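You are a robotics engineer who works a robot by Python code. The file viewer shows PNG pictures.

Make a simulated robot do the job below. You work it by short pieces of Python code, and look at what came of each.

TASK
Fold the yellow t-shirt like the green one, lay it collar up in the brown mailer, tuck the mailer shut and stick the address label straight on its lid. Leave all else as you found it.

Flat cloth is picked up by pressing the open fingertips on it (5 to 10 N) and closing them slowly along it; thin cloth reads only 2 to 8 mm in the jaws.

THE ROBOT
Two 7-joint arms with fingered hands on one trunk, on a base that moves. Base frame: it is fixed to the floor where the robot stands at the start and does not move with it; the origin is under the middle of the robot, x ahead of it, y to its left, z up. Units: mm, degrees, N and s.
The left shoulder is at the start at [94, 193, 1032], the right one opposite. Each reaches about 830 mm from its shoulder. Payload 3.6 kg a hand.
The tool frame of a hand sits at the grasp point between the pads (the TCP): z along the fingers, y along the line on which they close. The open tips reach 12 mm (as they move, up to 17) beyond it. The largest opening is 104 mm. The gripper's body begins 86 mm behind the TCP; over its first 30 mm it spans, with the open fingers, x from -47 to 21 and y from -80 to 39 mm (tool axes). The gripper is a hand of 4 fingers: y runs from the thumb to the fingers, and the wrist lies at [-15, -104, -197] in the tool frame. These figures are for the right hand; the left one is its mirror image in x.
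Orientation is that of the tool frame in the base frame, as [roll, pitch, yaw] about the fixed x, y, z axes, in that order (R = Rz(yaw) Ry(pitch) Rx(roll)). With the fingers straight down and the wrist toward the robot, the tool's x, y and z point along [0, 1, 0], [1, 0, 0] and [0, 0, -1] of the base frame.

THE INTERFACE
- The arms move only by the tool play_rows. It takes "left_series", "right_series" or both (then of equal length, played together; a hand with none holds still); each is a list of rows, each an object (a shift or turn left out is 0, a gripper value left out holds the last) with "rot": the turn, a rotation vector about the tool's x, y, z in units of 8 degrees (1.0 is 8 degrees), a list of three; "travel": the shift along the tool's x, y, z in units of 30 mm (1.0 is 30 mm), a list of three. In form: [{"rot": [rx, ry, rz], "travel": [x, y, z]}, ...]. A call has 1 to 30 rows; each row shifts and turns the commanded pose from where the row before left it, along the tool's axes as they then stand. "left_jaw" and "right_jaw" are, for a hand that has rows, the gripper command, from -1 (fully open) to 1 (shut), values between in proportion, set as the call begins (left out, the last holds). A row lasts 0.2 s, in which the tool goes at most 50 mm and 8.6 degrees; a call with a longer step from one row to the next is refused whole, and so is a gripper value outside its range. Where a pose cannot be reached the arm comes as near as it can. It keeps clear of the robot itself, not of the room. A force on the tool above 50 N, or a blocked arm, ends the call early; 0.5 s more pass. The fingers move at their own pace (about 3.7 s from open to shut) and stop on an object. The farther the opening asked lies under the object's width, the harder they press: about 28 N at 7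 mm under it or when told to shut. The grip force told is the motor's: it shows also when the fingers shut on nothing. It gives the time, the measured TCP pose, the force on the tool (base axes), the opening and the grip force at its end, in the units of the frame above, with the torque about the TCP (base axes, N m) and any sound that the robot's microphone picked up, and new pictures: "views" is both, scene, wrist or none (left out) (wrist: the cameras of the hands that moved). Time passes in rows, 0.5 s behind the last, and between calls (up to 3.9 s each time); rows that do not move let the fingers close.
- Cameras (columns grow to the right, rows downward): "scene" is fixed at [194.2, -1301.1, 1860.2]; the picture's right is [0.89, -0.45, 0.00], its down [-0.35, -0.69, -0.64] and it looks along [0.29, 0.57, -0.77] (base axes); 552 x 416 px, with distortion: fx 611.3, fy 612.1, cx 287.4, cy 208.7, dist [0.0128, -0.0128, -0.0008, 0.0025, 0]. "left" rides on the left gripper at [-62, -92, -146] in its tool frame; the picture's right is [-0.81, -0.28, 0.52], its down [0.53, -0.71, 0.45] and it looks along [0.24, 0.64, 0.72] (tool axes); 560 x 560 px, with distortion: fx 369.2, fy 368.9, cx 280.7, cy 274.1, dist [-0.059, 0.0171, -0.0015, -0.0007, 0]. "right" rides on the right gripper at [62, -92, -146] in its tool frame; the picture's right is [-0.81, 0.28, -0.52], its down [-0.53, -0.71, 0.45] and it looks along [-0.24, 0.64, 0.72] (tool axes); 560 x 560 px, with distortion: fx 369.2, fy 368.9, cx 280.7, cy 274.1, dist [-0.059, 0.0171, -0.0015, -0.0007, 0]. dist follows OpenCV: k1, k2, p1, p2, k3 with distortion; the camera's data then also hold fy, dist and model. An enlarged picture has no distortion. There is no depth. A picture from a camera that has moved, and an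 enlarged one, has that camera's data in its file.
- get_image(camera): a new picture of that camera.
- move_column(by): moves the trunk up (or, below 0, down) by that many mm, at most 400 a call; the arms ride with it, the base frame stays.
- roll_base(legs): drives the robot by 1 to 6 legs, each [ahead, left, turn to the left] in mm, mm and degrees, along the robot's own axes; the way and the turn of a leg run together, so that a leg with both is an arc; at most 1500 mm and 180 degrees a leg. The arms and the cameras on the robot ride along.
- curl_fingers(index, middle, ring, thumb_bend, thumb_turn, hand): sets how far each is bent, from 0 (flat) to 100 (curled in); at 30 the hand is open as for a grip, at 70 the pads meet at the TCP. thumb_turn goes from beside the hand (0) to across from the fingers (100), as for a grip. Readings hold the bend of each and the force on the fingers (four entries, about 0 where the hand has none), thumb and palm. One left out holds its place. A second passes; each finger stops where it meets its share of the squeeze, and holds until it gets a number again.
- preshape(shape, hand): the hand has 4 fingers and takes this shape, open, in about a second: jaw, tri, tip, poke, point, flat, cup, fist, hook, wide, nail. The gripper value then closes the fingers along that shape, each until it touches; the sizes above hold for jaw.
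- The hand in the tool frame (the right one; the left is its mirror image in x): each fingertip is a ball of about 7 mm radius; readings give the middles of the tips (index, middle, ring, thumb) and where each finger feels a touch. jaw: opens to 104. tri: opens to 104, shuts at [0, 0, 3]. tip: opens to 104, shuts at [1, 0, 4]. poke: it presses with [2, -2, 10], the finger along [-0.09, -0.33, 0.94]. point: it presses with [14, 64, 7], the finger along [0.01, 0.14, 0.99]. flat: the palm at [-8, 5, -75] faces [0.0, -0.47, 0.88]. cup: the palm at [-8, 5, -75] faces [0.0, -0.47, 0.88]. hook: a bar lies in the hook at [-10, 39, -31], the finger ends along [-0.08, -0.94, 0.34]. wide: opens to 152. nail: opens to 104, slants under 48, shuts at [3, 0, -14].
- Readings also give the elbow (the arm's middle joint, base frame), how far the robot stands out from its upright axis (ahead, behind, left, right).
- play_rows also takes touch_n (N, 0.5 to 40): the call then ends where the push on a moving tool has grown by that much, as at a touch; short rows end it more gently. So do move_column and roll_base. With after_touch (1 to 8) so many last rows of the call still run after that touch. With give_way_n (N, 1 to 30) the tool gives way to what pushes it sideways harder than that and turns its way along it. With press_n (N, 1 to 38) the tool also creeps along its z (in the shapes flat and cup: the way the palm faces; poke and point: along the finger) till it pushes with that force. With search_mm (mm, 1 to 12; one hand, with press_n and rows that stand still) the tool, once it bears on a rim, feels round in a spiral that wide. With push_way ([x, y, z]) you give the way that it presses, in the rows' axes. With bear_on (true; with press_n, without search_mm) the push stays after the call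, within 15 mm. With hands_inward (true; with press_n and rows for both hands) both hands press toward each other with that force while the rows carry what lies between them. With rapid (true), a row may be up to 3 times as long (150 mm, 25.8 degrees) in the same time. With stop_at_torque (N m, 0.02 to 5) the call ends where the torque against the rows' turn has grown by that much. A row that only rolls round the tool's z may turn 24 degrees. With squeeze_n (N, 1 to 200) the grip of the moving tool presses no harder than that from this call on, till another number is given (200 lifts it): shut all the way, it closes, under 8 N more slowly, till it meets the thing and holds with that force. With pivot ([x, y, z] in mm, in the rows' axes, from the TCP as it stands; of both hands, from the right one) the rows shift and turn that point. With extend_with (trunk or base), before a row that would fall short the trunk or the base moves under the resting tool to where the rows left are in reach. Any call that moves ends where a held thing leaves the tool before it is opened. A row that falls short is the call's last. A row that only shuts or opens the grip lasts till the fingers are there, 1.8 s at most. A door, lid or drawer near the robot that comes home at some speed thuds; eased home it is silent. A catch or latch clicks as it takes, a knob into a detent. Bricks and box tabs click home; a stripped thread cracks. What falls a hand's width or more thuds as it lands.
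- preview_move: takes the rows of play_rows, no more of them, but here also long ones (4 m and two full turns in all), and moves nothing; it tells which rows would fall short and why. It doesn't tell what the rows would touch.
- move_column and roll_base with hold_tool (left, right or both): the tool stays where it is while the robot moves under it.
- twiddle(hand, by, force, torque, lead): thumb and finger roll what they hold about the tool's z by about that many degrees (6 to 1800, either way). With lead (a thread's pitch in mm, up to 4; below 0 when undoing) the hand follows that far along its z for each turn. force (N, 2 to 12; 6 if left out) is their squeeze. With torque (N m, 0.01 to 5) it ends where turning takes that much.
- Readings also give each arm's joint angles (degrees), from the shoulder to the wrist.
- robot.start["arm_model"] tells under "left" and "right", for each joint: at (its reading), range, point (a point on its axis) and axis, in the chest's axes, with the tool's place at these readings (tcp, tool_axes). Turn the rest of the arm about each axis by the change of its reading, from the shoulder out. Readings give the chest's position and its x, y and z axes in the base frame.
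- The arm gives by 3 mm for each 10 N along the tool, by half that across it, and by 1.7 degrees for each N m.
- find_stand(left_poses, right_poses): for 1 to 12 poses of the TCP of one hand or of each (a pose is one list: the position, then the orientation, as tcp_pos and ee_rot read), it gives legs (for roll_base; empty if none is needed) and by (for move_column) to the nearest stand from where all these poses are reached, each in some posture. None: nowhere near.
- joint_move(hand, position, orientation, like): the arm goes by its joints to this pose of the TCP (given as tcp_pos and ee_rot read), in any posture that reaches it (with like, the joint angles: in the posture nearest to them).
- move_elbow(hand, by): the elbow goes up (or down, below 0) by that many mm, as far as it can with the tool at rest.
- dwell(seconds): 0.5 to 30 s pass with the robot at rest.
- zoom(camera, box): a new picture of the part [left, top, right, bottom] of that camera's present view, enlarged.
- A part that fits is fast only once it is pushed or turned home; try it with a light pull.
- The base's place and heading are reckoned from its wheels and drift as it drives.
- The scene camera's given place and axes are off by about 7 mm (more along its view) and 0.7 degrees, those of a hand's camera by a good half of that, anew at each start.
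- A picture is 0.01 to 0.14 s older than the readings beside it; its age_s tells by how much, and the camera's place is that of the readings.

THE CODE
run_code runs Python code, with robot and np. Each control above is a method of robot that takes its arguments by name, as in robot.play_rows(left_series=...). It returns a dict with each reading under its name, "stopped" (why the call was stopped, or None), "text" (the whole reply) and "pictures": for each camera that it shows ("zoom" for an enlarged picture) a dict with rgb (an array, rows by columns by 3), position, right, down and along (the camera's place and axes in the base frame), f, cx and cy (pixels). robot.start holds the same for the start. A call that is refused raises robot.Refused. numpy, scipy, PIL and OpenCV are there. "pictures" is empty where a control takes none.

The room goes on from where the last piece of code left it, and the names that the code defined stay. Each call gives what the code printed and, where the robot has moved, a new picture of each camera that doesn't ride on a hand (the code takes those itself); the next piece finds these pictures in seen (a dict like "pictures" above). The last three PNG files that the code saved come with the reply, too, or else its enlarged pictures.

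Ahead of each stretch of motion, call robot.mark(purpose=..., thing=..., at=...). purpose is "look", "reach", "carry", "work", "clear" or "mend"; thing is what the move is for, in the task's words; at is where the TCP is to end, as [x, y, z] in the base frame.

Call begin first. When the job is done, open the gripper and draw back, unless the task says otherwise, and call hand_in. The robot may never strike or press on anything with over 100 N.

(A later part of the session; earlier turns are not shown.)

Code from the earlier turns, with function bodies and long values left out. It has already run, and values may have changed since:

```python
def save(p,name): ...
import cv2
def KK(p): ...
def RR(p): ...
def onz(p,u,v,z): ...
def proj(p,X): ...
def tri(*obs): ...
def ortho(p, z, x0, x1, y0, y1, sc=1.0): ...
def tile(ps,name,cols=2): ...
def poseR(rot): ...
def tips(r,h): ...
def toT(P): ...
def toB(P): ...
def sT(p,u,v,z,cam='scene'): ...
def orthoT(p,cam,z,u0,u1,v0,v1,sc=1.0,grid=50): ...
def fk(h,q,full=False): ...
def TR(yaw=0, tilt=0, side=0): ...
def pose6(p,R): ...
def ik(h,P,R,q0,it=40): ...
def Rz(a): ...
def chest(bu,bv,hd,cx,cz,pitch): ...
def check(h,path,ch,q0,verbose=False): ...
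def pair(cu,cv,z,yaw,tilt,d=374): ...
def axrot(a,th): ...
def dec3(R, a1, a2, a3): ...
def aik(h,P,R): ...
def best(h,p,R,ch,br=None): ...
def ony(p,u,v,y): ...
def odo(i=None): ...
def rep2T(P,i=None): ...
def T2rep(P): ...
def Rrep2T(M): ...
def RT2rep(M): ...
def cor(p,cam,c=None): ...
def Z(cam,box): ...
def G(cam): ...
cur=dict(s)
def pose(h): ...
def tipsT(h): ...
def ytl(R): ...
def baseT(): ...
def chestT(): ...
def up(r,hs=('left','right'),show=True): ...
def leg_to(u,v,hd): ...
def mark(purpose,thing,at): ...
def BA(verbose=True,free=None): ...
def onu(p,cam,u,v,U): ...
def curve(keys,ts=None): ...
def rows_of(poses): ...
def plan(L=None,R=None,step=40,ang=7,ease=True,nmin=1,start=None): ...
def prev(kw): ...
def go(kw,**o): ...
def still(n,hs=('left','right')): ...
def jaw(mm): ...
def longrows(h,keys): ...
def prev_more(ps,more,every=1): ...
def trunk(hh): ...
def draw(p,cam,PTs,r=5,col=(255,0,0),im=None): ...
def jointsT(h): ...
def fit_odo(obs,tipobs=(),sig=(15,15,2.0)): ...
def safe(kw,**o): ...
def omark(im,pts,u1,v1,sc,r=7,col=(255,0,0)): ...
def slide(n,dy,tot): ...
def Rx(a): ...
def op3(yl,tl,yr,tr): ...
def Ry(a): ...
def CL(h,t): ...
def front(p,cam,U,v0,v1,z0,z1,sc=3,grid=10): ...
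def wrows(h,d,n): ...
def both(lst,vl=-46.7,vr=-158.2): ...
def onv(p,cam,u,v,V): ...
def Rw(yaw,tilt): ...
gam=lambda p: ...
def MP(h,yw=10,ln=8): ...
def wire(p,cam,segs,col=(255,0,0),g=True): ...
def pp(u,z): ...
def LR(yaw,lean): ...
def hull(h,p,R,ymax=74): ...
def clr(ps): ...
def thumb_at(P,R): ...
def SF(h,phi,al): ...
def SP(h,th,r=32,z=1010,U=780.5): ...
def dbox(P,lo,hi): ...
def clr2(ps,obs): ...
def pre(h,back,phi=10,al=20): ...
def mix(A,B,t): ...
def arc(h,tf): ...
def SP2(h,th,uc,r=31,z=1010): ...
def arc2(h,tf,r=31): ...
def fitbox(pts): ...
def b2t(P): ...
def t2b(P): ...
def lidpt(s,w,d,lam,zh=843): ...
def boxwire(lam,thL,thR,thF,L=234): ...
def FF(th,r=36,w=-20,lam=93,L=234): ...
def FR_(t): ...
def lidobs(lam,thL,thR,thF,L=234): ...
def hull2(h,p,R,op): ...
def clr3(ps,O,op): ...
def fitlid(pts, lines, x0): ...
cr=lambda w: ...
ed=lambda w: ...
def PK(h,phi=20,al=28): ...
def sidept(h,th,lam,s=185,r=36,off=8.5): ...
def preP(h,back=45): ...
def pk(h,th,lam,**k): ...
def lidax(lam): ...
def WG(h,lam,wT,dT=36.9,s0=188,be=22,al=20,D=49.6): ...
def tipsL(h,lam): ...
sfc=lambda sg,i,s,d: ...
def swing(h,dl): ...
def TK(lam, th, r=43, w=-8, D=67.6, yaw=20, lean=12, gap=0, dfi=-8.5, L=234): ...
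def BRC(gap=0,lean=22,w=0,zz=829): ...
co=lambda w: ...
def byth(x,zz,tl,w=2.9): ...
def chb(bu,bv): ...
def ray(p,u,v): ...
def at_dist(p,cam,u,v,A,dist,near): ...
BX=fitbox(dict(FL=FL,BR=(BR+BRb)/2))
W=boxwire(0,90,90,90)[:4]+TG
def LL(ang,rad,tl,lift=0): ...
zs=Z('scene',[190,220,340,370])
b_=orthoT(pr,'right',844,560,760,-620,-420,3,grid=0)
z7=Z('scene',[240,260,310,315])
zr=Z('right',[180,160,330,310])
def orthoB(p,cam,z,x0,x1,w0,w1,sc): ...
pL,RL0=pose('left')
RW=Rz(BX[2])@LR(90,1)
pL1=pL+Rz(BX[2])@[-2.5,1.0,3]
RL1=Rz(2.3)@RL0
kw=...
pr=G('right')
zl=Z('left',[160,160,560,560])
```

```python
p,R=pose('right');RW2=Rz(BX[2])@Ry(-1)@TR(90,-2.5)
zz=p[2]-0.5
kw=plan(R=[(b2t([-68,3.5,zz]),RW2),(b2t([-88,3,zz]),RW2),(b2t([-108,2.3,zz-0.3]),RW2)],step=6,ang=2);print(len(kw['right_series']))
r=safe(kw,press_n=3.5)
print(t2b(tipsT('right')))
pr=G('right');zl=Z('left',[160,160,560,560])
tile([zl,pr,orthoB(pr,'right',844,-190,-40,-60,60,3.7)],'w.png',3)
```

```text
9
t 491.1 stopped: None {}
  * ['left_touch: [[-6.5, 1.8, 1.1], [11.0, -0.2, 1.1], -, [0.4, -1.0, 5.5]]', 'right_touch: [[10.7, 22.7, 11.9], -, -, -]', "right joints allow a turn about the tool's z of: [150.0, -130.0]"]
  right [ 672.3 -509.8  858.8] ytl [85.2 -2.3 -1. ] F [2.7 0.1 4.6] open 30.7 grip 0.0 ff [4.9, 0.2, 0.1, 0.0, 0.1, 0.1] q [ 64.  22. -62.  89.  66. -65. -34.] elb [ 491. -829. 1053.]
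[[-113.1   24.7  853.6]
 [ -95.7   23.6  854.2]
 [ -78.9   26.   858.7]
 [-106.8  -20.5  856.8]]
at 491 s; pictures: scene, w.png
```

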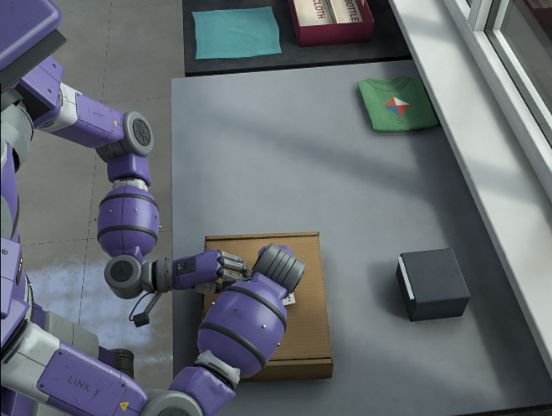

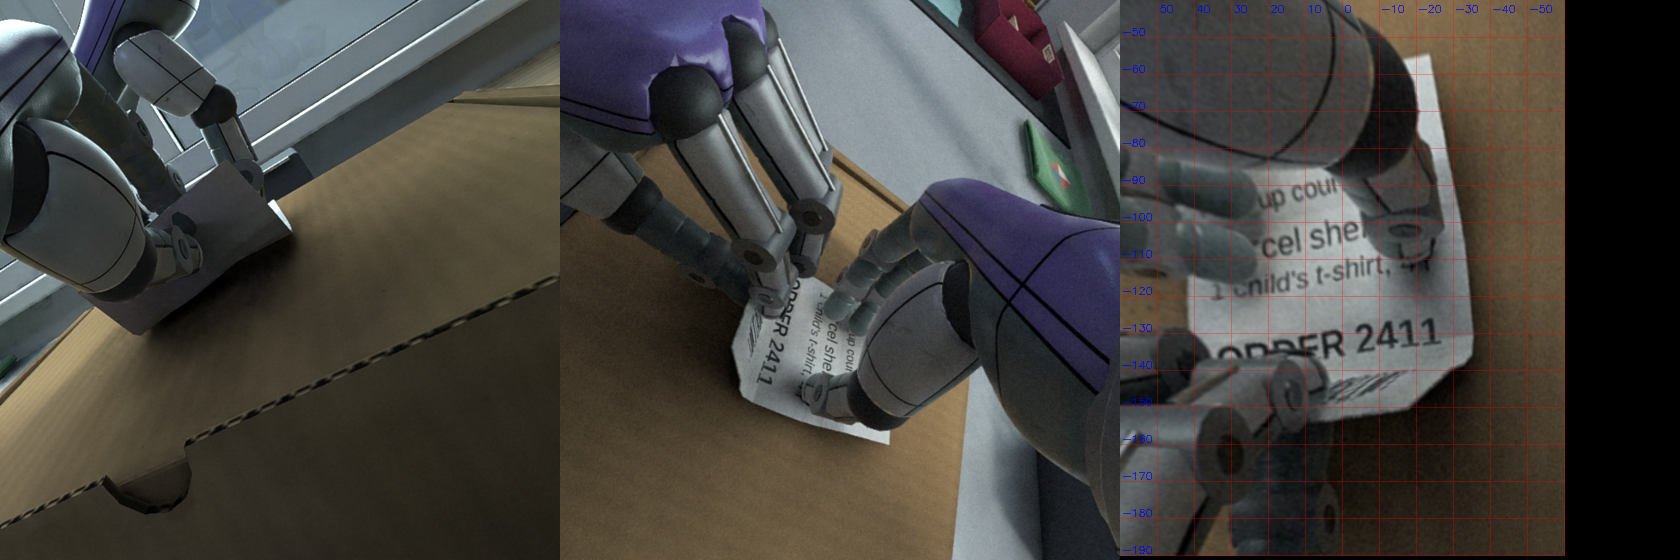

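```python
mark('mend','address label',b2t([-90,0,880]))
kw=plan(R=[(b2t([-105,2,870]),RW2),(b2t([-85,-10,882]),RW2)],step=10,ang=3)
r=safe(kw)
pr=G('right');zl=Z('left',[160,160,560,560])
tile([zl,pr,orthoB(pr,'right',844,-190,-40,-60,60,3.7)],'w.png',3)
print(cur['left_touch'],cur['left_force'],cur['left_finger forces'])
```

```text
t 492.4 stopped: None {}
  * ['left_touch: [[-5.9, 1.8, 2.2], [10.6, -0.4, 1.4], -, [0.8, -0.1, 2.6]]', "right joints allow a turn about the tool's z of: [150.0, -100.0]"]
  right [ 691.5 -524.4  879.4] ytl [85.7 -2.8 -1. ] F [ 0.4  0.1 -0.2] open 30.7 grip 0.1 ff [0.1, 0.0, 0.0, 0.0, 0.0, 0.0] q [ 67.  23. -60.  88.  70. -68. -37.] elb [ 500. -832. 1065.]
[[-5.9, 1.8, 2.2], [10.6, -0.4, 1.4], None, [0.8, -0.1, 2.6]] [0.0, 1.1, -0.2] [4.1, 3.1, 0.1, 0.1, 8.2, 0.0]
at 492 s; pictures: scene, w.png
```

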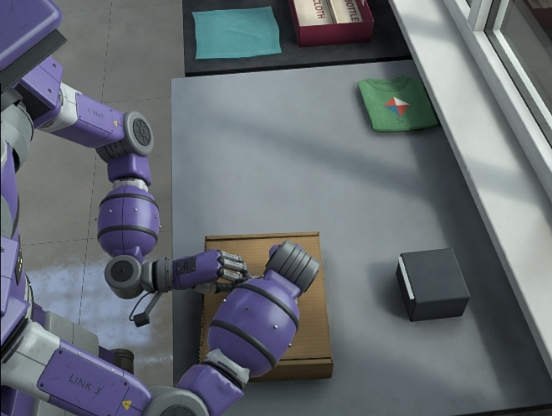

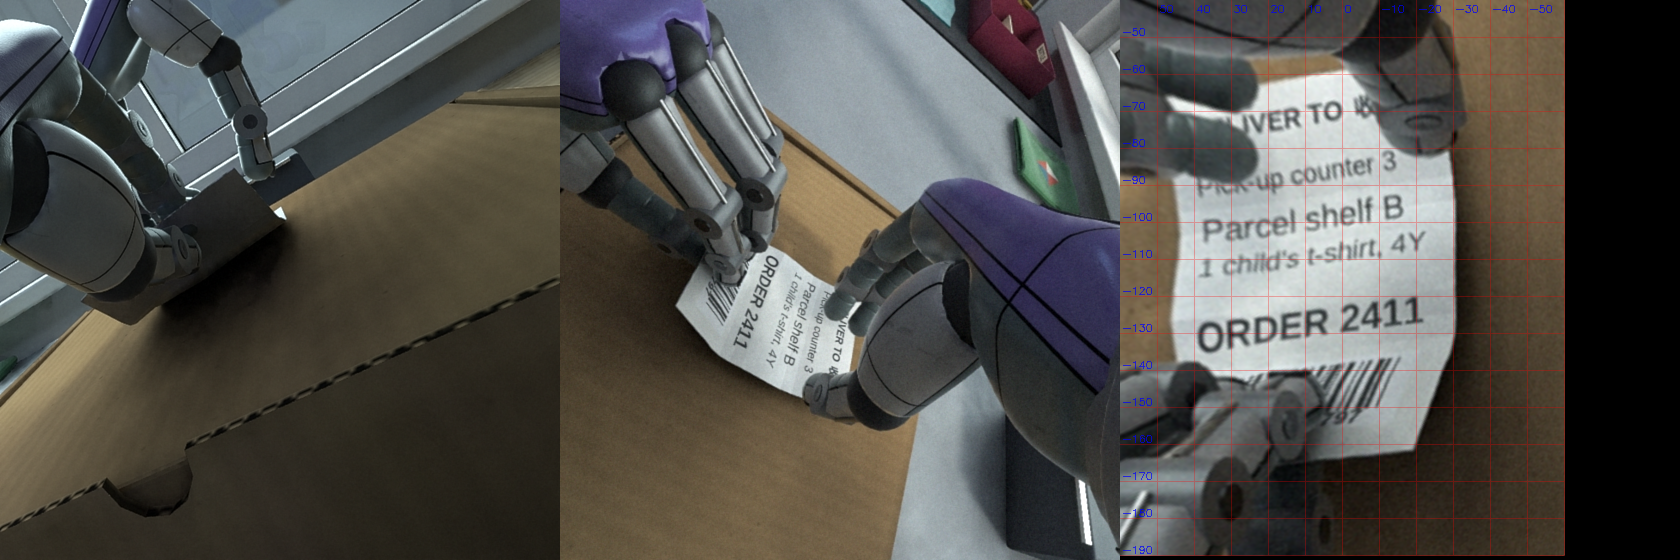

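```python
pL,RL0=pose('left')
kw=plan(L=[(b2t([-150,0,888]),RL0),(b2t([-141,0,904]),RL0)],R=[(b2t([-75,-35,890]),RW2),(b2t([-70,-70,897]),RW2)],step=9,ang=3);print(clr(plan.last))
r=safe(kw)
pr=G('right');zl=Z('left',[160,160,560,560])
tile([zl,pr,orthoB(pr,'right',844,-190,-40,-60,60,3.7)],'w.png',3)
```

```text
(757, 6)
t 494.5 stopped: None {}
  * ['left_touch: [[-6.0, 2.1, 1.5], [10.0, -0.7, 1.8], -, [0.9, 0.2, 2.8]]', "left joints allow a turn about the tool's z of: [110.0, -140.0]", "right joints allow a turn about the tool's z of: [150.0, -140.0]"]
  left [ 637.6 -510.5  904. ] ytl [-2.1 52.1 -0.2] F [-0.4  1.5 -0.3] open 0.9 grip 9.9 ff [4.2, 2.8, 0.0, 0.0, 7.9, 0.0] q [ 52.  32. -98. 115. 119.  90. -80.] elb [ 416. -207. 1018.]
  right [ 703.4 -585.4  897.2] ytl [85.7 -2.3 -1. ] F [ 0.4  0.  -0.2] open 30.7 grip 0.0 ff [0.1, 0.0, 0.0, 0.0, 0.0, 0.0] q [ 67.  30. -56.  90.  76. -71. -43.] elb [ 490. -873. 1078.]
at 494 s; pictures: scene, w.png
```

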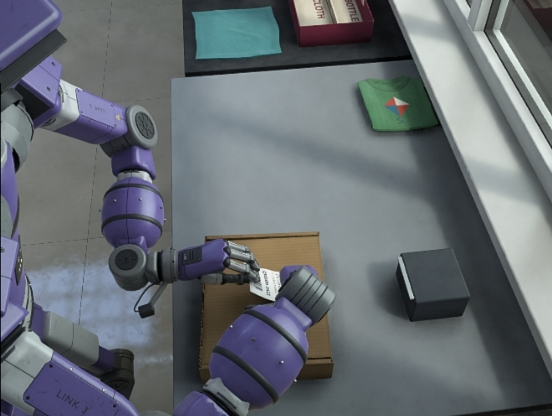

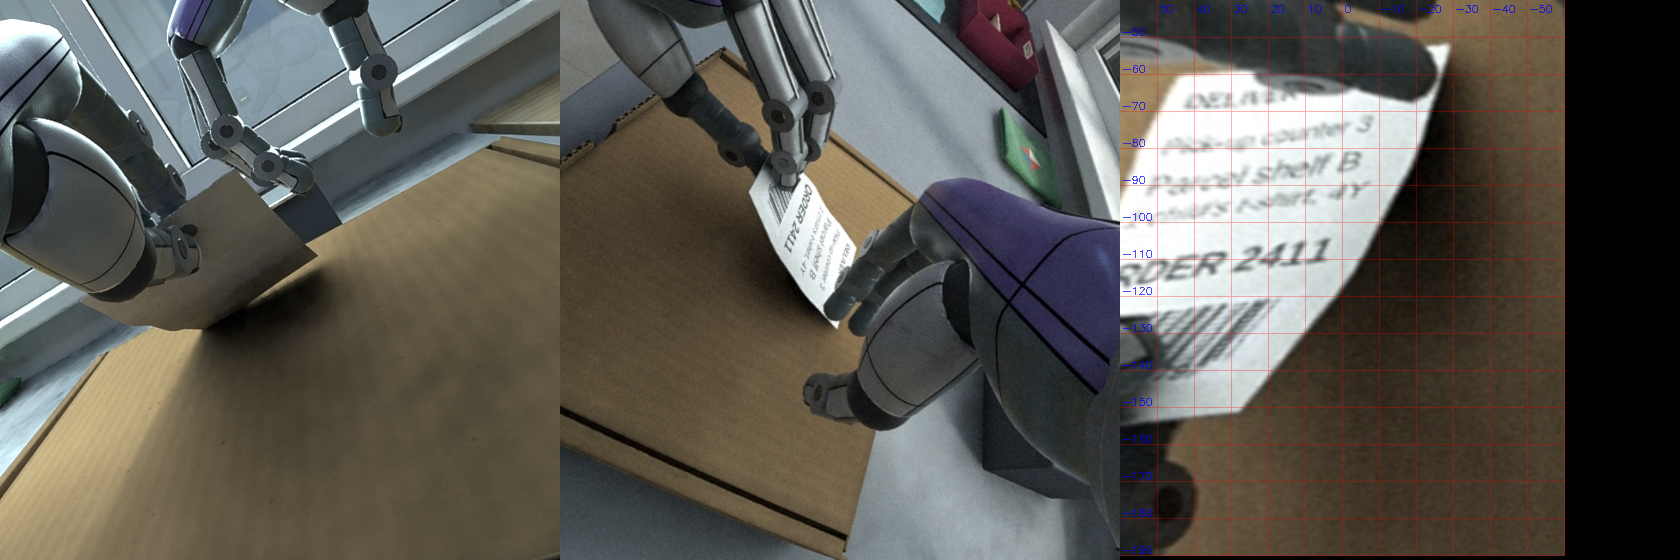

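```python
pL,RL0=pose('left')
kw=plan(L=[(b2t([-131,0,922]),RL0),(b2t([-122,0,942]),RL0)],R=[(b2t([-65,-105,900]),RW2),(b2t([-60,-140,905]),RW2)],step=11,ang=3);print(clr(plan.last))
r=safe(kw)
pr=G('right');zl=Z('left',[160,160,560,560]);zr=Z('right',[170,60,390,320]);z7=Z('scene',[235,225,315,315])
tile([zl,zr,z7],'w.png',3)
```

```text
(762, 7)
t 496.3 stopped: None {}
  * ['left_touch: [[-6.3, 1.4, 3.3], [9.9, -0.5, 2.1], -, [0.9, -0.4, 3.0]]', "left joints allow a turn about the tool's z of: [100.0, -130.0]", "right joints allow a turn about the tool's z of: [130.0, -140.0]"]
  left [ 657.1 -511.3  941.8] ytl [-2.1 52.1 -0.2] F [-0.8  1.  -0.4] open 1.2 grip 9.7 ff [4.1, 2.5, 0.1, 0.1, 7.8, 0.0] q [ 56.  33. -96. 120. 124.  90. -85.] elb [ 432. -202. 1031.]
  right [ 708.2 -655.6  904.9] ytl [85.8 -2.7 -1. ] F [ 0.4  0.4 -0.1] open 30.7 grip 0.2 ff [0.1, 0.0, 0.1, 0.0, 0.0, 0.0] q [ 66.  38. -52.  90.  82. -73. -50.] elb [ 471. -910. 1090.]
at 496 s; pictures: scene, w.png
```

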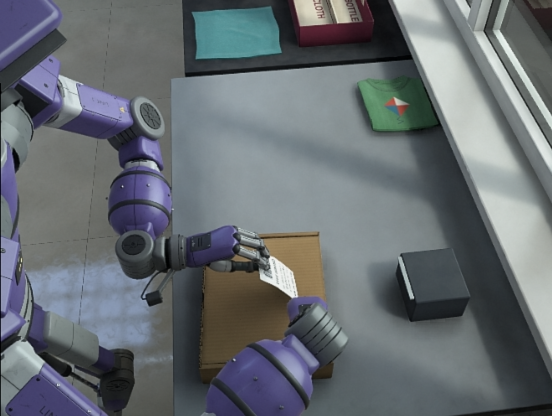

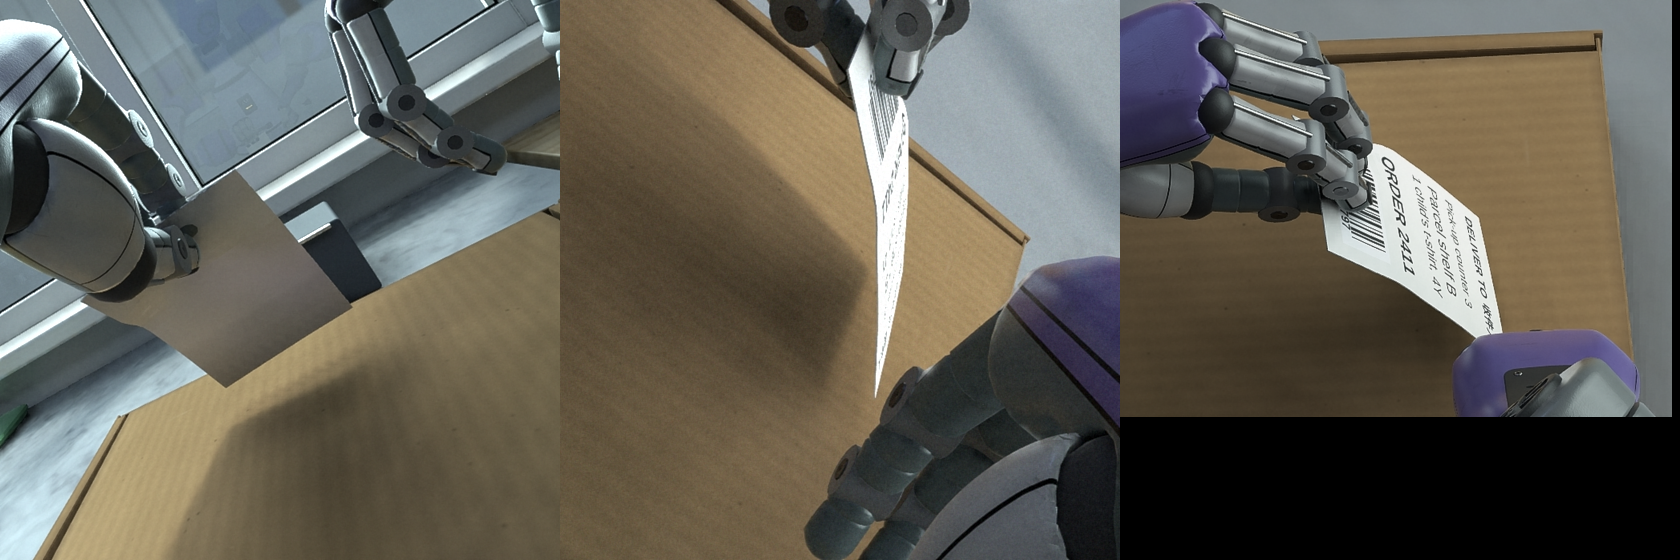

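```python
C={}
for k,obs in dict(nearR=[(zl,'left',237,169),(zr,'right',289,66),(z7,'scene',208,250)],farL=[(zl,'left',227,387),(zr,'right',343,268),(z7,'scene',358,216)],farR=[(zl,'left',352,307),(zr,'right',316,398)],nearL=[(zl,'left',80,297),(z7,'scene',172,116)]).items():
    X,e=tri(*[(cor(p_,c_),u,v) for p_,c_,u,v in obs]);C[k]=t2b(toT(X));print(k,C[k].round(1),np.round(e,1))
ax=(C['farL']+C['farR'])/2-(C['nearL']+C['nearR'])/2;print(ax,np.linalg.norm(ax),np.degrees(np.arcsin(ax[1]/np.linalg.norm(ax))),np.degrees(np.arctan2(ax[1],ax[0])))
p,R=pose('left');print(t2b(p),{k:(R.T@(b2t(v)-p)).round(1).tolist() for k,v in C.items()})
```

```text
nearR [-125.3  -35.8  952.2] [1.  1.2 0.7]
farL [-63.   40.5 858.8] [0.9 1.  0.7]
farR [-55.1 -34.1 863.5] [0.1 0.1]
nearL [-137.9   36.2  942.3] [0.3 0.3]
[ 72.5   3.  -86.1] 112.64529308352321 1.509723680278383 2.3431623360469587
[-121.7    0.2  941.8] {'nearR': [-35.8, 5.2, -10.2], 'farL': [38.2, -28.5, 98.5], 'farR': [-36.6, -21.8, 99.7], 'nearL': [36.6, -8.7, -12.0]}
at 496 s; pictures: none, as the robot has not moved
```

```python
def LL(ang,rad,tl,lift=0,dy=-2.4,w=0):
    a=np.radians(ang);return (b2t([-56-rad*np.cos(a),w,844+lift+rad*np.sin(a)]),TR(BX[2]+dy,tl))
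mark('carry','address label',LL(15,102,52)[0])
kw=plan(L=[LL(51,104,52,2),LL(40,102.5,52),LL(26,102.5,52),LL(14.5,102.5,52)],step=9,ang=2.5)
r=safe(kw,touch_n=4)
print(t2b(tipsT('left')))
z7=Z('scene',[240,260,310,315]);zr=Z('right',[130,130,330,330])
tile([orthoB(z7,'scene',844,-190,-40,-60,60,5),orthoB(zr,'right',844,-190,-40,-60,60,5)],'o.png',2)
```

```text
t 500.0 stopped: None {}
  * ['left_touch: [[-6.3, 1.4, 3.0], [11.4, 1.0, 2.1], -, [0.0, 1.0, 3.6]]', "left joints allow a turn about the tool's z of: [110.0, -150.0]"]
  left [ 623.5 -508.8  870. ] ytl [-6.8 52.1 -0.2] F [-0.4  1.3  0. ] open 1.2 grip 9.8 ff [4.8, 2.3, 0.2, 0.0, 7.5, 0.0] q [  50.   34. -102.  111.  115.   86.  -73.] elb [ 407. -199. 1017.]
[[-150.    -5.3  872.9]
 [-149.2   10.2  873. ]
 [-154.7   28.2  871.4]
 [-156.1   -0.3  865.8]]
at 500 s; pictures: scene, o.png
```

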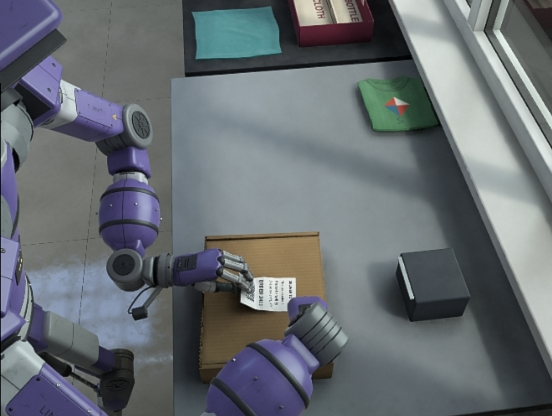

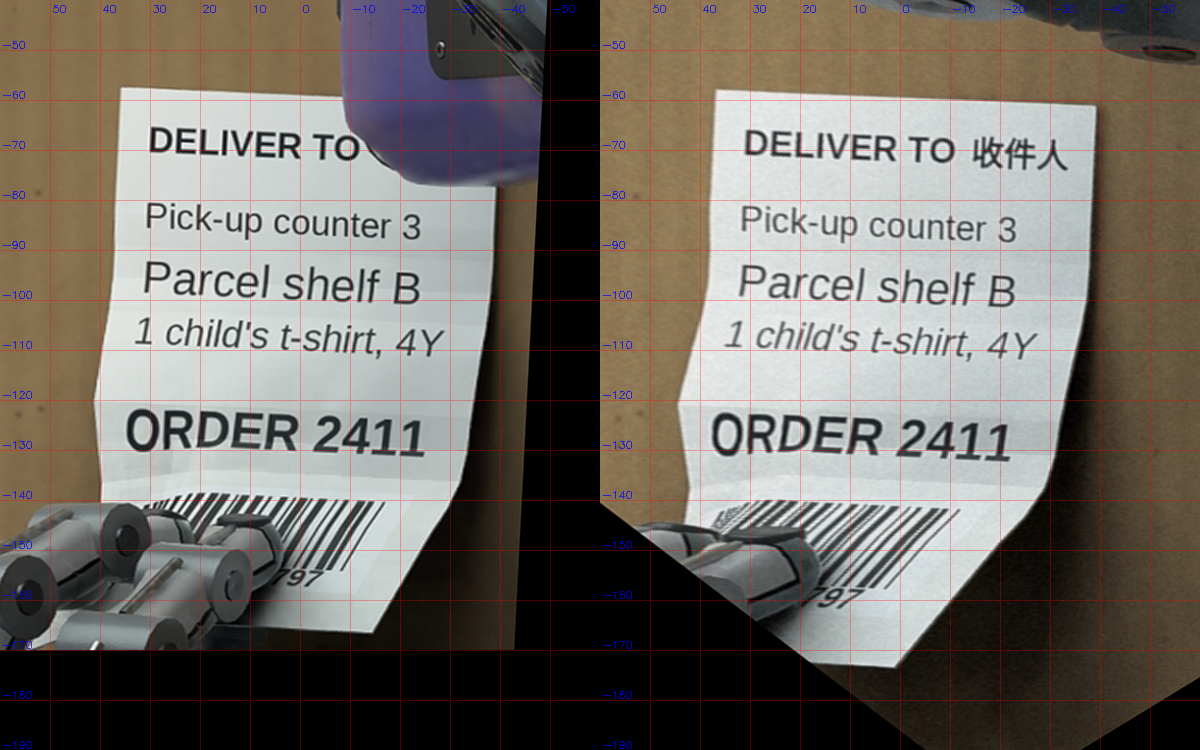

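```python
p,R=pose('left');o=b2t([-70,-1,844]);M=Rz(2.3)
kw=plan(L=[(o+M@(p-o)+Rz(BX[2])@[-1.5,0,0],M@R)],step=2,ang=1)
r=safe(kw)
z7=Z('scene',[240,260,310,315]);zr=Z('right',[130,130,330,330])
tile([orthoB(z7,'scene',844,-190,-40,-60,60,5),orthoB(zr,'right',844,-190,-40,-60,60,5)],'o.png',2)
```

```text
t 500.9 stopped: None {}
  * ['left_touch: [[-5.1, -0.4, 3.6], [11.7, -1.0, 3.3], -, [0.1, 0.6, 3.3]]', "left joints allow a turn about the tool's z of: [110.0, -140.0]"]
  left [ 622.  -512.   870.2] ytl [-4.4 52.1 -0. ] F [ 0.   1.5 -0.1] open 0.0 grip 9.9 ff [4.1, 2.6, 0.2, 0.0, 7.2, 0.0] q [  49.   32. -101.  110.  115.   88.  -75.] elb [ 405. -209. 1010.]
at 501 s; pictures: scene, o.png
```

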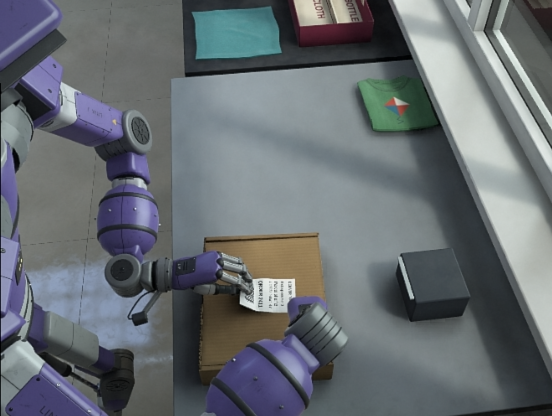

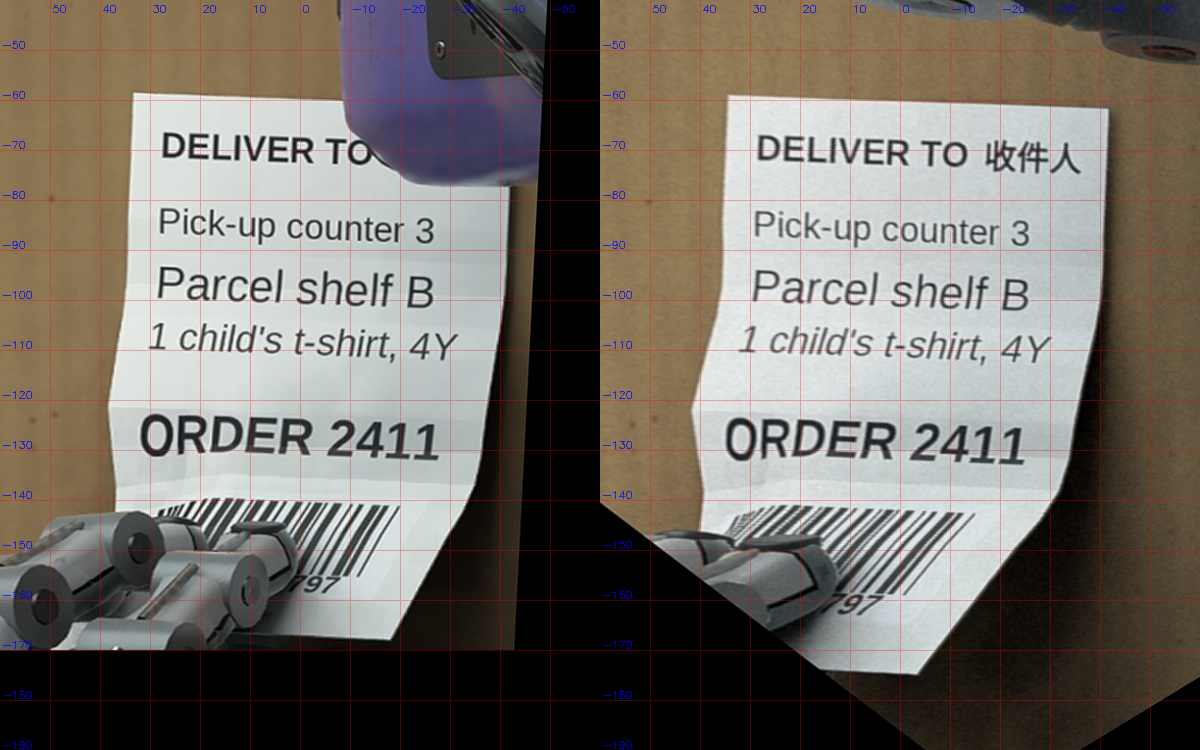

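```python
zs=Z('scene',[195,220,335,330]);pr=G('right')
tile([orthoB(zs,'scene',845,-260,20,-40,170,3),orthoB(pr,'right',845,-260,20,-170,170,3)],'o.png',2)
z2=Z('scene',[190,215,270,280]);z6=Z('scene',[270,205,350,270]);tile([gam(z2),gam(z6)],'z.png',2)
```

```text
at 501 s; pictures: z.png
```

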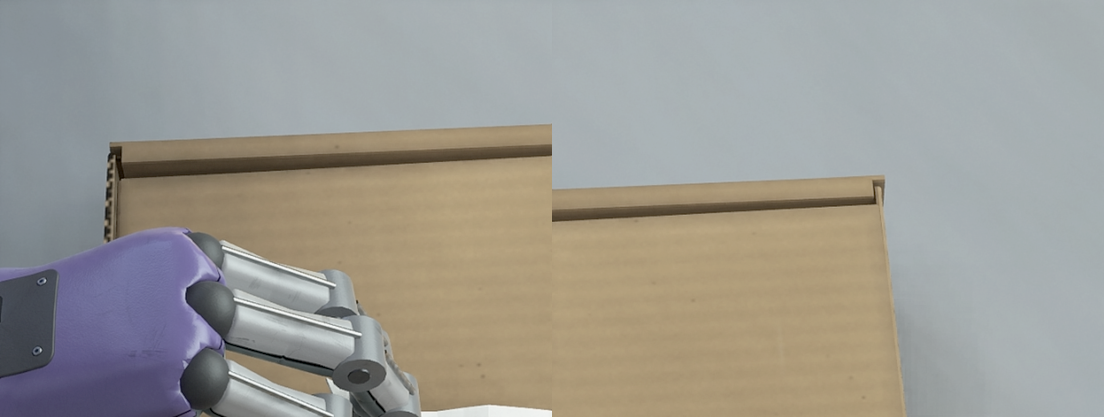

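```python
BXo=BX.copy()
LE=[b2t([-58.6,33.4,844]),b2t([-61.7,-41.6,844]),b2t([-95,34.9,844]),b2t([-59,34.4,844])]
FL=sT(z2,110,143,845);BL=sT(z6,332,176,845);print(FL,BL)
BX=fitbox(dict(FL=FL,BL=BL))
a,b_=t2b(LE[3]),t2b(LE[1]);print(a,b_,np.degrees(np.arctan2(b_[0]-a[0],a[1]-b_[1])))
tile([orthoB(pr,'right',845,-260,20,-170,170,3)],'o.png',1)
```

```text
[ 548.5 -356.7  845. ] [ 788.3 -374.6  845. ]
box [ 775.5 -522.5   -4.3] res [ 0.7 -0.1 -0.7  0.1]
[-56.1  36.5 844. ] [-59.  -39.5 844. ] -2.182042973401168
at 501 s; pictures: o.png
```

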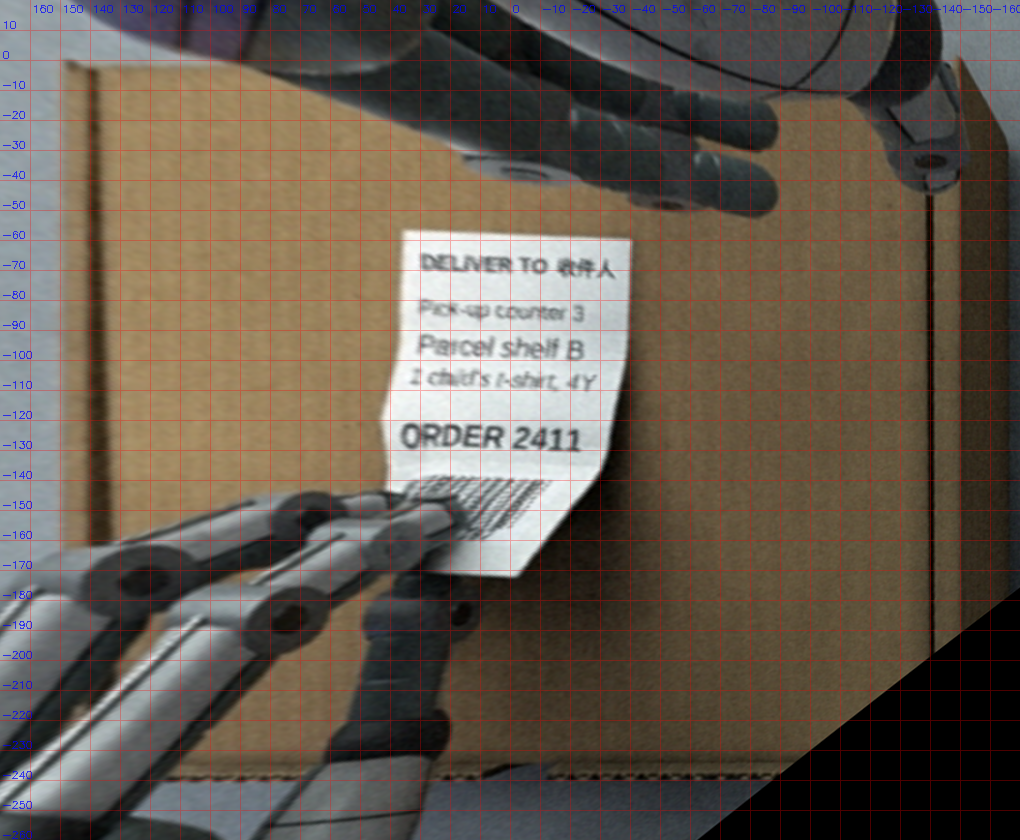

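```python
RW3=Rz(BX[2]-2)@Ry(1.5)@TR(90,-0.8)
mark('work','address label',b2t([-72,-1,856]))
kw=plan(R=[(b2t([-66,-70,892]),RW3),(b2t([-72,-6,874]),RW3),(b2t([-73,-1,861]),RW3)],step=20,ang=5)
r=safe(kw,right_jaw=jaw(25))
r=up(robot.play_rows(right_series=wrows('right',[0,0,-8],3),touch_n=2.5),['right'])
r=up(robot.play_rows(**still(7,('right',)),press_n=8,bear_on=True),['right'])
print(t2b(tipsT('right')))
mark('clear','address label',b2t([-215,0,895]))
r=up(robot.play_rows(left_series=wrows('left',[0,0,2],2)+still(2)['left_series'],left_jaw=jaw(18)))
pr=G('right');zl=Z('left',[160,160,560,560])
tile([zl,pr],'w.png',2)
print(t2b(tipsT('left')))
```

```text
t 503.4 stopped: None {}
  * ['left_touch: [[-5.3, -0.5, 3.0], [11.5, 0.2, 3.3], -, [-0.6, 0.1, 1.6]]', "right joints allow a turn about the tool's z of: [150.0, -70.0]"]
  right [ 703.  -518.5  861.4] ytl [83.5 -0.7  1.5] F [ 0.3  0.2 -0.1] open 23.2 grip 0.0 ff [0.0, 0.1, 0.0, 0.0, 0.0, 0.0] q [ 66.  20. -59.  81.  72. -65. -40.] elb [ 501. -822. 1060.]
t 504.6 stopped: stopped in row 3 (right hand): the force on the tool changed by as much as was asked; the commanded pose now lies on the row's line, as far along as the tool got {}
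  * ['left_touch: [[-5.5, 0.9, 2.7], [11.4, 0.3, 2.5], -, [-0.7, 0.1, 2.0]]', "right joints allow a turn about the tool's z of: [150.0, -60.0]", "stopped in row 3 (right hand): the force on the tool changed by as much as was asked; the commanded pose now lies on the row's line, as far along as the tool got"]
  right [ 703.1 -518.4  858.1] ytl [83.5 -0.7  1.4] F [0.4 0.3 0. ] open 27.0 grip 0.0 ff [0.1, 0.0, 0.1, 0.0, 0.0, 0.0] q [ 66.  20. -59.  80.  72. -65. -40.] elb [ 500. -820. 1059.]
t 506.4 stopped: None {}
  * ['left_mean force: [0.45, 0.83, -0.51]', 'left_touch: [[-5.1, 2.1, 3.0], [11.3, 1.0, 2.6], -, [0.3, -0.2, 2.3]]', 'right_mean force: [0.08, 0.44, 7.59]', 'right_still pressing with: 8', 'right_touch: [[5.4, 21.1, 12.4], [-11.2, 15.9, 11.7], -, [3.8, -24.4, 11.7]]', "right joints allow a turn about the tool's z of: [150.0, -60.0]"]
  right [ 703.8 -517.6  857.3] ytl [83.4 -0.3  1.3] F [-0.6 -0.9 11.5] open 22.3 grip 0.1 ff [3.5, 4.3, 0.0, 0.0, 3.6, 0.0] q [ 66.  20. -59.  80.  72. -65. -40.] elb [ 499. -820. 1058.]
[[-76.9  18.5 853.5]
 [-60.3  16.8 853.6]
 [-43.4  18.6 856.6]
 [-73.3 -21.9 854.6]]
t 507.8 stopped: None {}
  * ['left_mean force: [1.73, 0.73, -0.82]', 'left_touch: [-, -, -, [0.1, -14.5, -2.5]]', 'right_mean force: [-0.65, -1.9, 7.9]', 'right_still pressing with: 8', 'right_touch: [[8.8, 22.6, 12.5], [-12.5, 17.3, 12.3], -, -]', "left joints allow a turn about the tool's z of: [110.0, -140.0]"]
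  left [ 623.2 -512.2  871.9] ytl [-4.5 52.2  0.2] F [ 3.   1.1 -1.2] open 19.7 grip 0.0 ff [0.0, 0.0, 0.0, 0.1, 0.7, 0.0] q [  49.   32. -100.  110.  116.   88.  -75.] elb [ 405. -209. 1011.]
  right [ 703.7 -518.1  857.4] ytl [83.4 -0.4  1.2] F [-0.2 -1.5  7.4] open 25.2 grip 0.1 ff [2.3, 5.0, 0.0, 0.1, 0.1, 0.0] q [ 66.  20. -59.  80.  72. -65. -40.] elb [ 499. -820. 1058.]
[[-140.    -6.7  882.5]
 [-140.2    9.9  881.6]
 [-143.6   26.3  884.4]
 [-162.2   -0.9  854.5]]
at 508 s; pictures: scene, w.png
```

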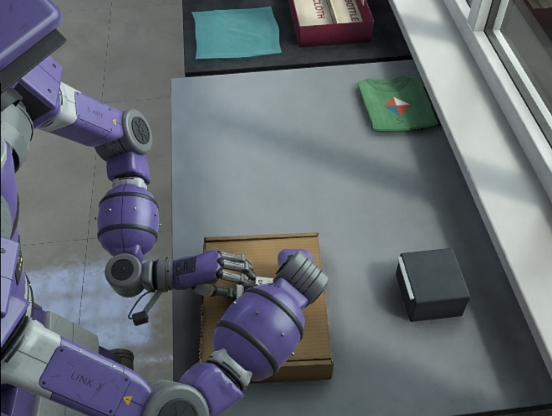

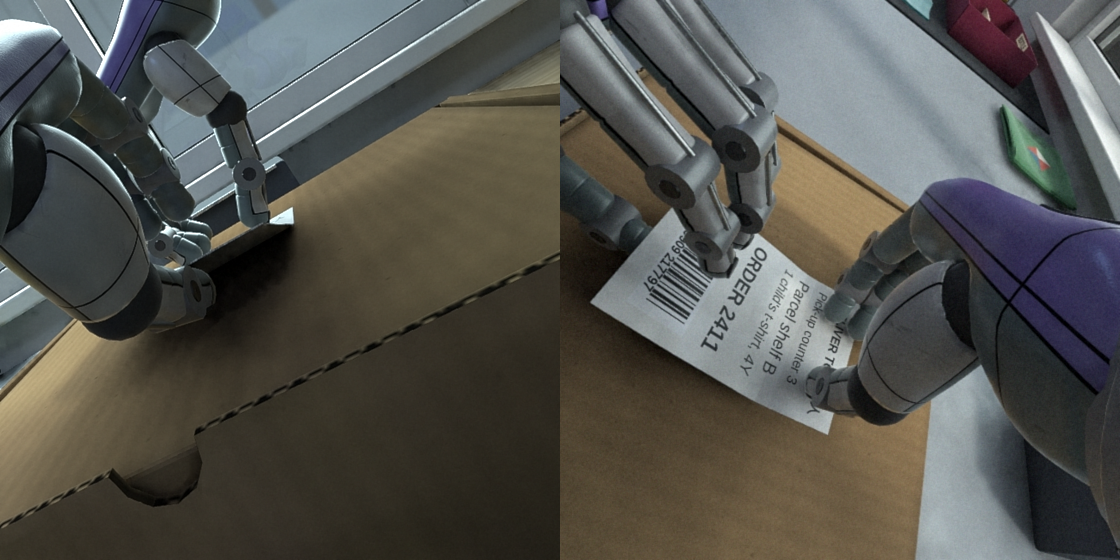

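```python
d=Rz(BX[2])@[-14,0,0.5]
r=up(robot.play_rows(left_series=wrows('left',d,7),touch_n=6))
pr=G('right');zl=Z('left',[160,160,560,560])
tile([zl,pr],'w.png',2)
print(t2b(tipsT('left')))
```

```text
t 509.8 stopped: None {}
  * ['right_still pressing with: 8', 'right_touch: [-, [-12.7, 17.6, 12.1], -, -]', "left joints allow a turn about the tool's z of: [110.0, -130.0]"]
  left [ 607.6 -510.7  872.7] ytl [-4.6 52.2  0.2] F [-0.4  1.  -0.2] open 19.7 grip 0.2 ff [0.0, 0.0, 0.1, 0.1, 0.1, 0.0] q [  48.   33. -101.  112.  114.   89.  -76.] elb [ 398. -206. 1008.]
  right [ 703.4 -517.8  857.4] ytl [83.4 -0.2  1.1] F [-0.2 -0.9  8. ] open 27.0 grip 0.1 ff [0.0, 7.9, 0.0, 0.0, 0.0, 0.0] q [ 65.  20. -59.  80.  72. -64. -40.] elb [ 499. -820. 1058.]
[[-154.9   -6.3  882.5]
 [-155.5   10.7  883.3]
 [-159.2   26.6  885.2]
 [-176.7   -0.3  856.6]]
at 510 s; pictures: scene, w.png
```

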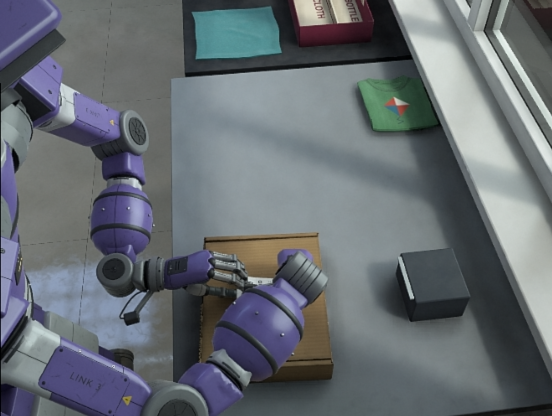

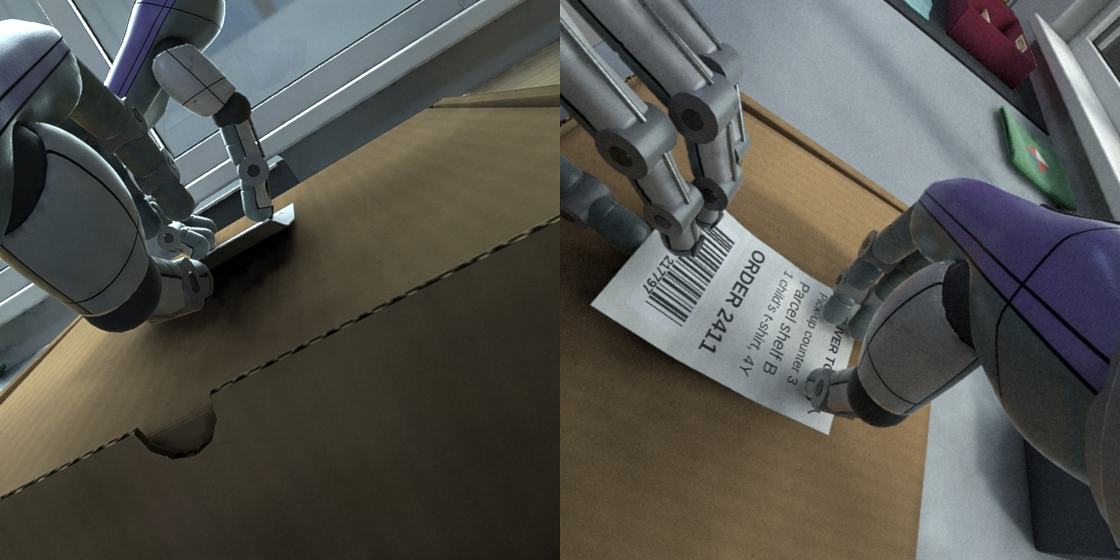

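```python
pL,RL0=pose('left')
mark('clear','address label',[590,-320,950])
kw=plan(L=[(pL+Rz(BX[2])@[-18,0,2],RL0),(pL+Rz(BX[2])@[-34,25,25],RL0),([580,-400,935],TR(-10,46)),([590,-320,950],TR(-15,40))],step=22,ang=5)
r=safe(kw)
pr=G('right');zr=Z('right',[0,170,330,470])
tile([zr,orthoB(zr,'right',844,-190,-40,-60,60,3.7)],'w.png',2)
```

```text
t 512.5 stopped: None {}
  * ['right_still pressing with: 8', 'right_touch: [-, [-12.2, 18.5, 12.7], -, -]', "left joints allow a turn about the tool's z of: [50.0, -40.0]"]
  left [ 590.4 -319.7  950.2] ytl [-15.2  39.9  -0.1] F [-0.5  0.9 -0.5] open 19.7 grip 0.0 ff [0.0, 0.0, 0.1, 0.0, 0.0, 0.1] q [  61.   85. -103.  138.  117.   53.  -58.] elb [ 300.  -42. 1211.]
at 513 s; pictures: scene, w.png
```

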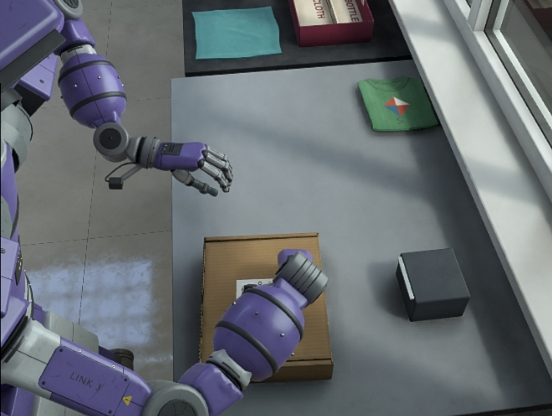

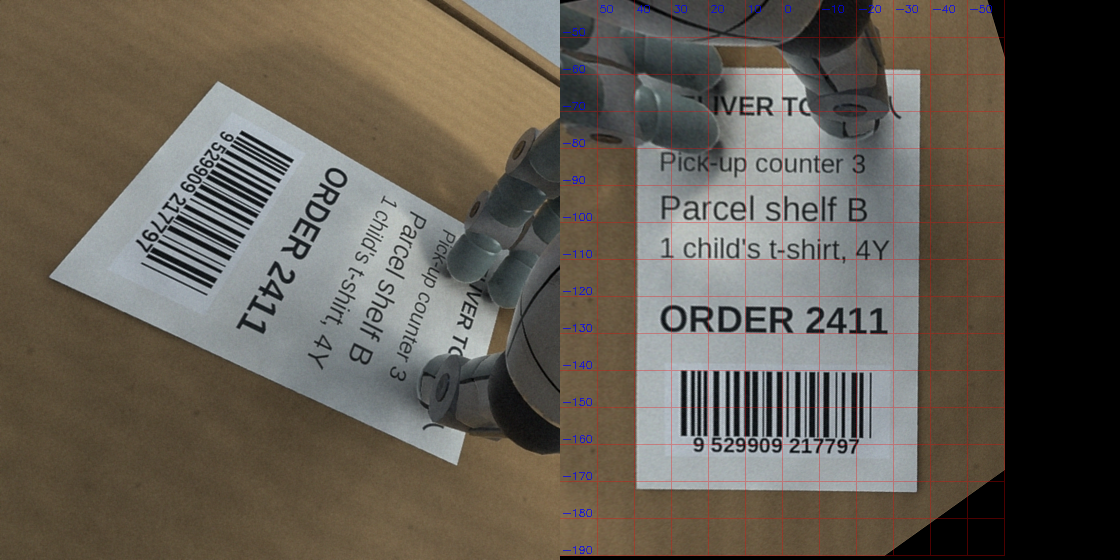

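```python
LE=[b2t([-172,39.3,844]),b2t([-172.6,-36.4,844]),b2t([-59,-37.3,844]),b2t([-95,39.1,844])]
z2=Z('scene',[190,215,270,280]);z6=Z('scene',[270,205,350,270]);z3=Z('scene',[280,330,360,395]);tile([gam(z2),gam(z6),gam(z3)],'z.png',3)
```

```text
at 513 s; pictures: z.png
```

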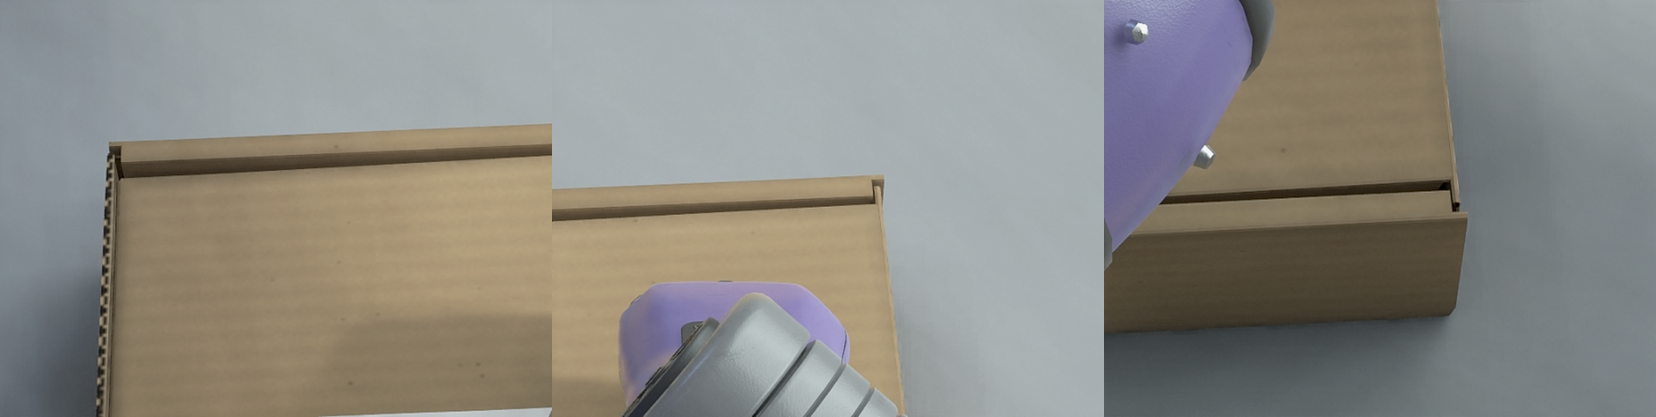

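```python
RW4=Rz(BX[2])@Ry(0.5)@TR(90,-3)
mark('work','address label',b2t([-162,-19,858]))
kw=plan(R=[(b2t([-72,-6,864]),RW4),(b2t([-70,-19,862]),RW4)],step=9,ang=3)
r=safe(kw)
r=up(robot.play_rows(right_series=wrows('right',[0,0,-7],2),touch_n=2.5),['right'])
rows=still(3)['right_series']+wrows('right',Rz(BX[2])@[-30,0,0],6)
r=up(robot.play_rows(right_series=rows,press_n=5),['right'])
print(t2b(tipsT('right')))
zr=Z('right',[0,170,330,470])
tile([zr,orthoB(zr,'right',844,-190,-40,-60,60,3.7)],'w.png',2)
```

```text
t 513.6 stopped: None {}
  * ['right_touch: [-, [-13.1, 20.6, 13.8], -, -]', "right joints allow a turn about the tool's z of: [160.0, -70.0]"]
  right [ 703.6 -535.6  859.4] ytl [85.8 -3.1  1. ] F [0.3 1.6 2.4] open 27.8 grip 0.1 ff [0.0, 4.1, 0.0, 0.0, 0.0, 0.0] q [ 67.  22. -60.  80.  73. -68. -42.] elb [ 503. -826. 1064.]
t 514.8 stopped: stopped in row 2 (right hand): the force on the tool changed by as much as was asked; the commanded pose now lies on the row's line, as far along as the tool got {}
  * ['right_touch: [[7.0, 20.5, 11.8], [-13.8, 15.8, 10.9], -, -]', "right joints allow a turn about the tool's z of: [160.0, -70.0]", "stopped in row 2 (right hand): the force on the tool changed by as much as was asked; the commanded pose now lies on the row's line, as far along as the tool got"]
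  right [ 703.2 -536.5  858.1] ytl [85.7 -3.3  1.1] F [ 0.4 -0.5  2.2] open 25.5 grip 0.2 ff [1.5, 1.1, 0.1, 0.0, 0.1, 0.0] q [ 67.  22. -60.  80.  73. -68. -42.] elb [ 503. -826. 1064.]
t 517.0 stopped: None {}
  * ['right_touch: [[8.7, 20.2, 12.2], [-15.5, 18.5, 11.2], -, -]', "right joints allow a turn about the tool's z of: [150.0, -130.0]"]
  right [ 674.7 -534.1  857.5] ytl [85.6 -3.2  1. ] F [ 2.1 -0.5  4.3] open 26.1 grip 0.0 ff [3.1, 1.6, 0.0, 0.1, 0.0, 0.0] q [ 64.  24. -60.  88.  70. -67. -37.] elb [ 489. -840. 1056.]
[[-104.2    0.4  852.8]
 [ -88.7    0.3  851.8]
 [ -71.9    1.   855.9]
 [-100.3  -40.7  855.9]]
at 517 s; pictures: scene, w.png
```

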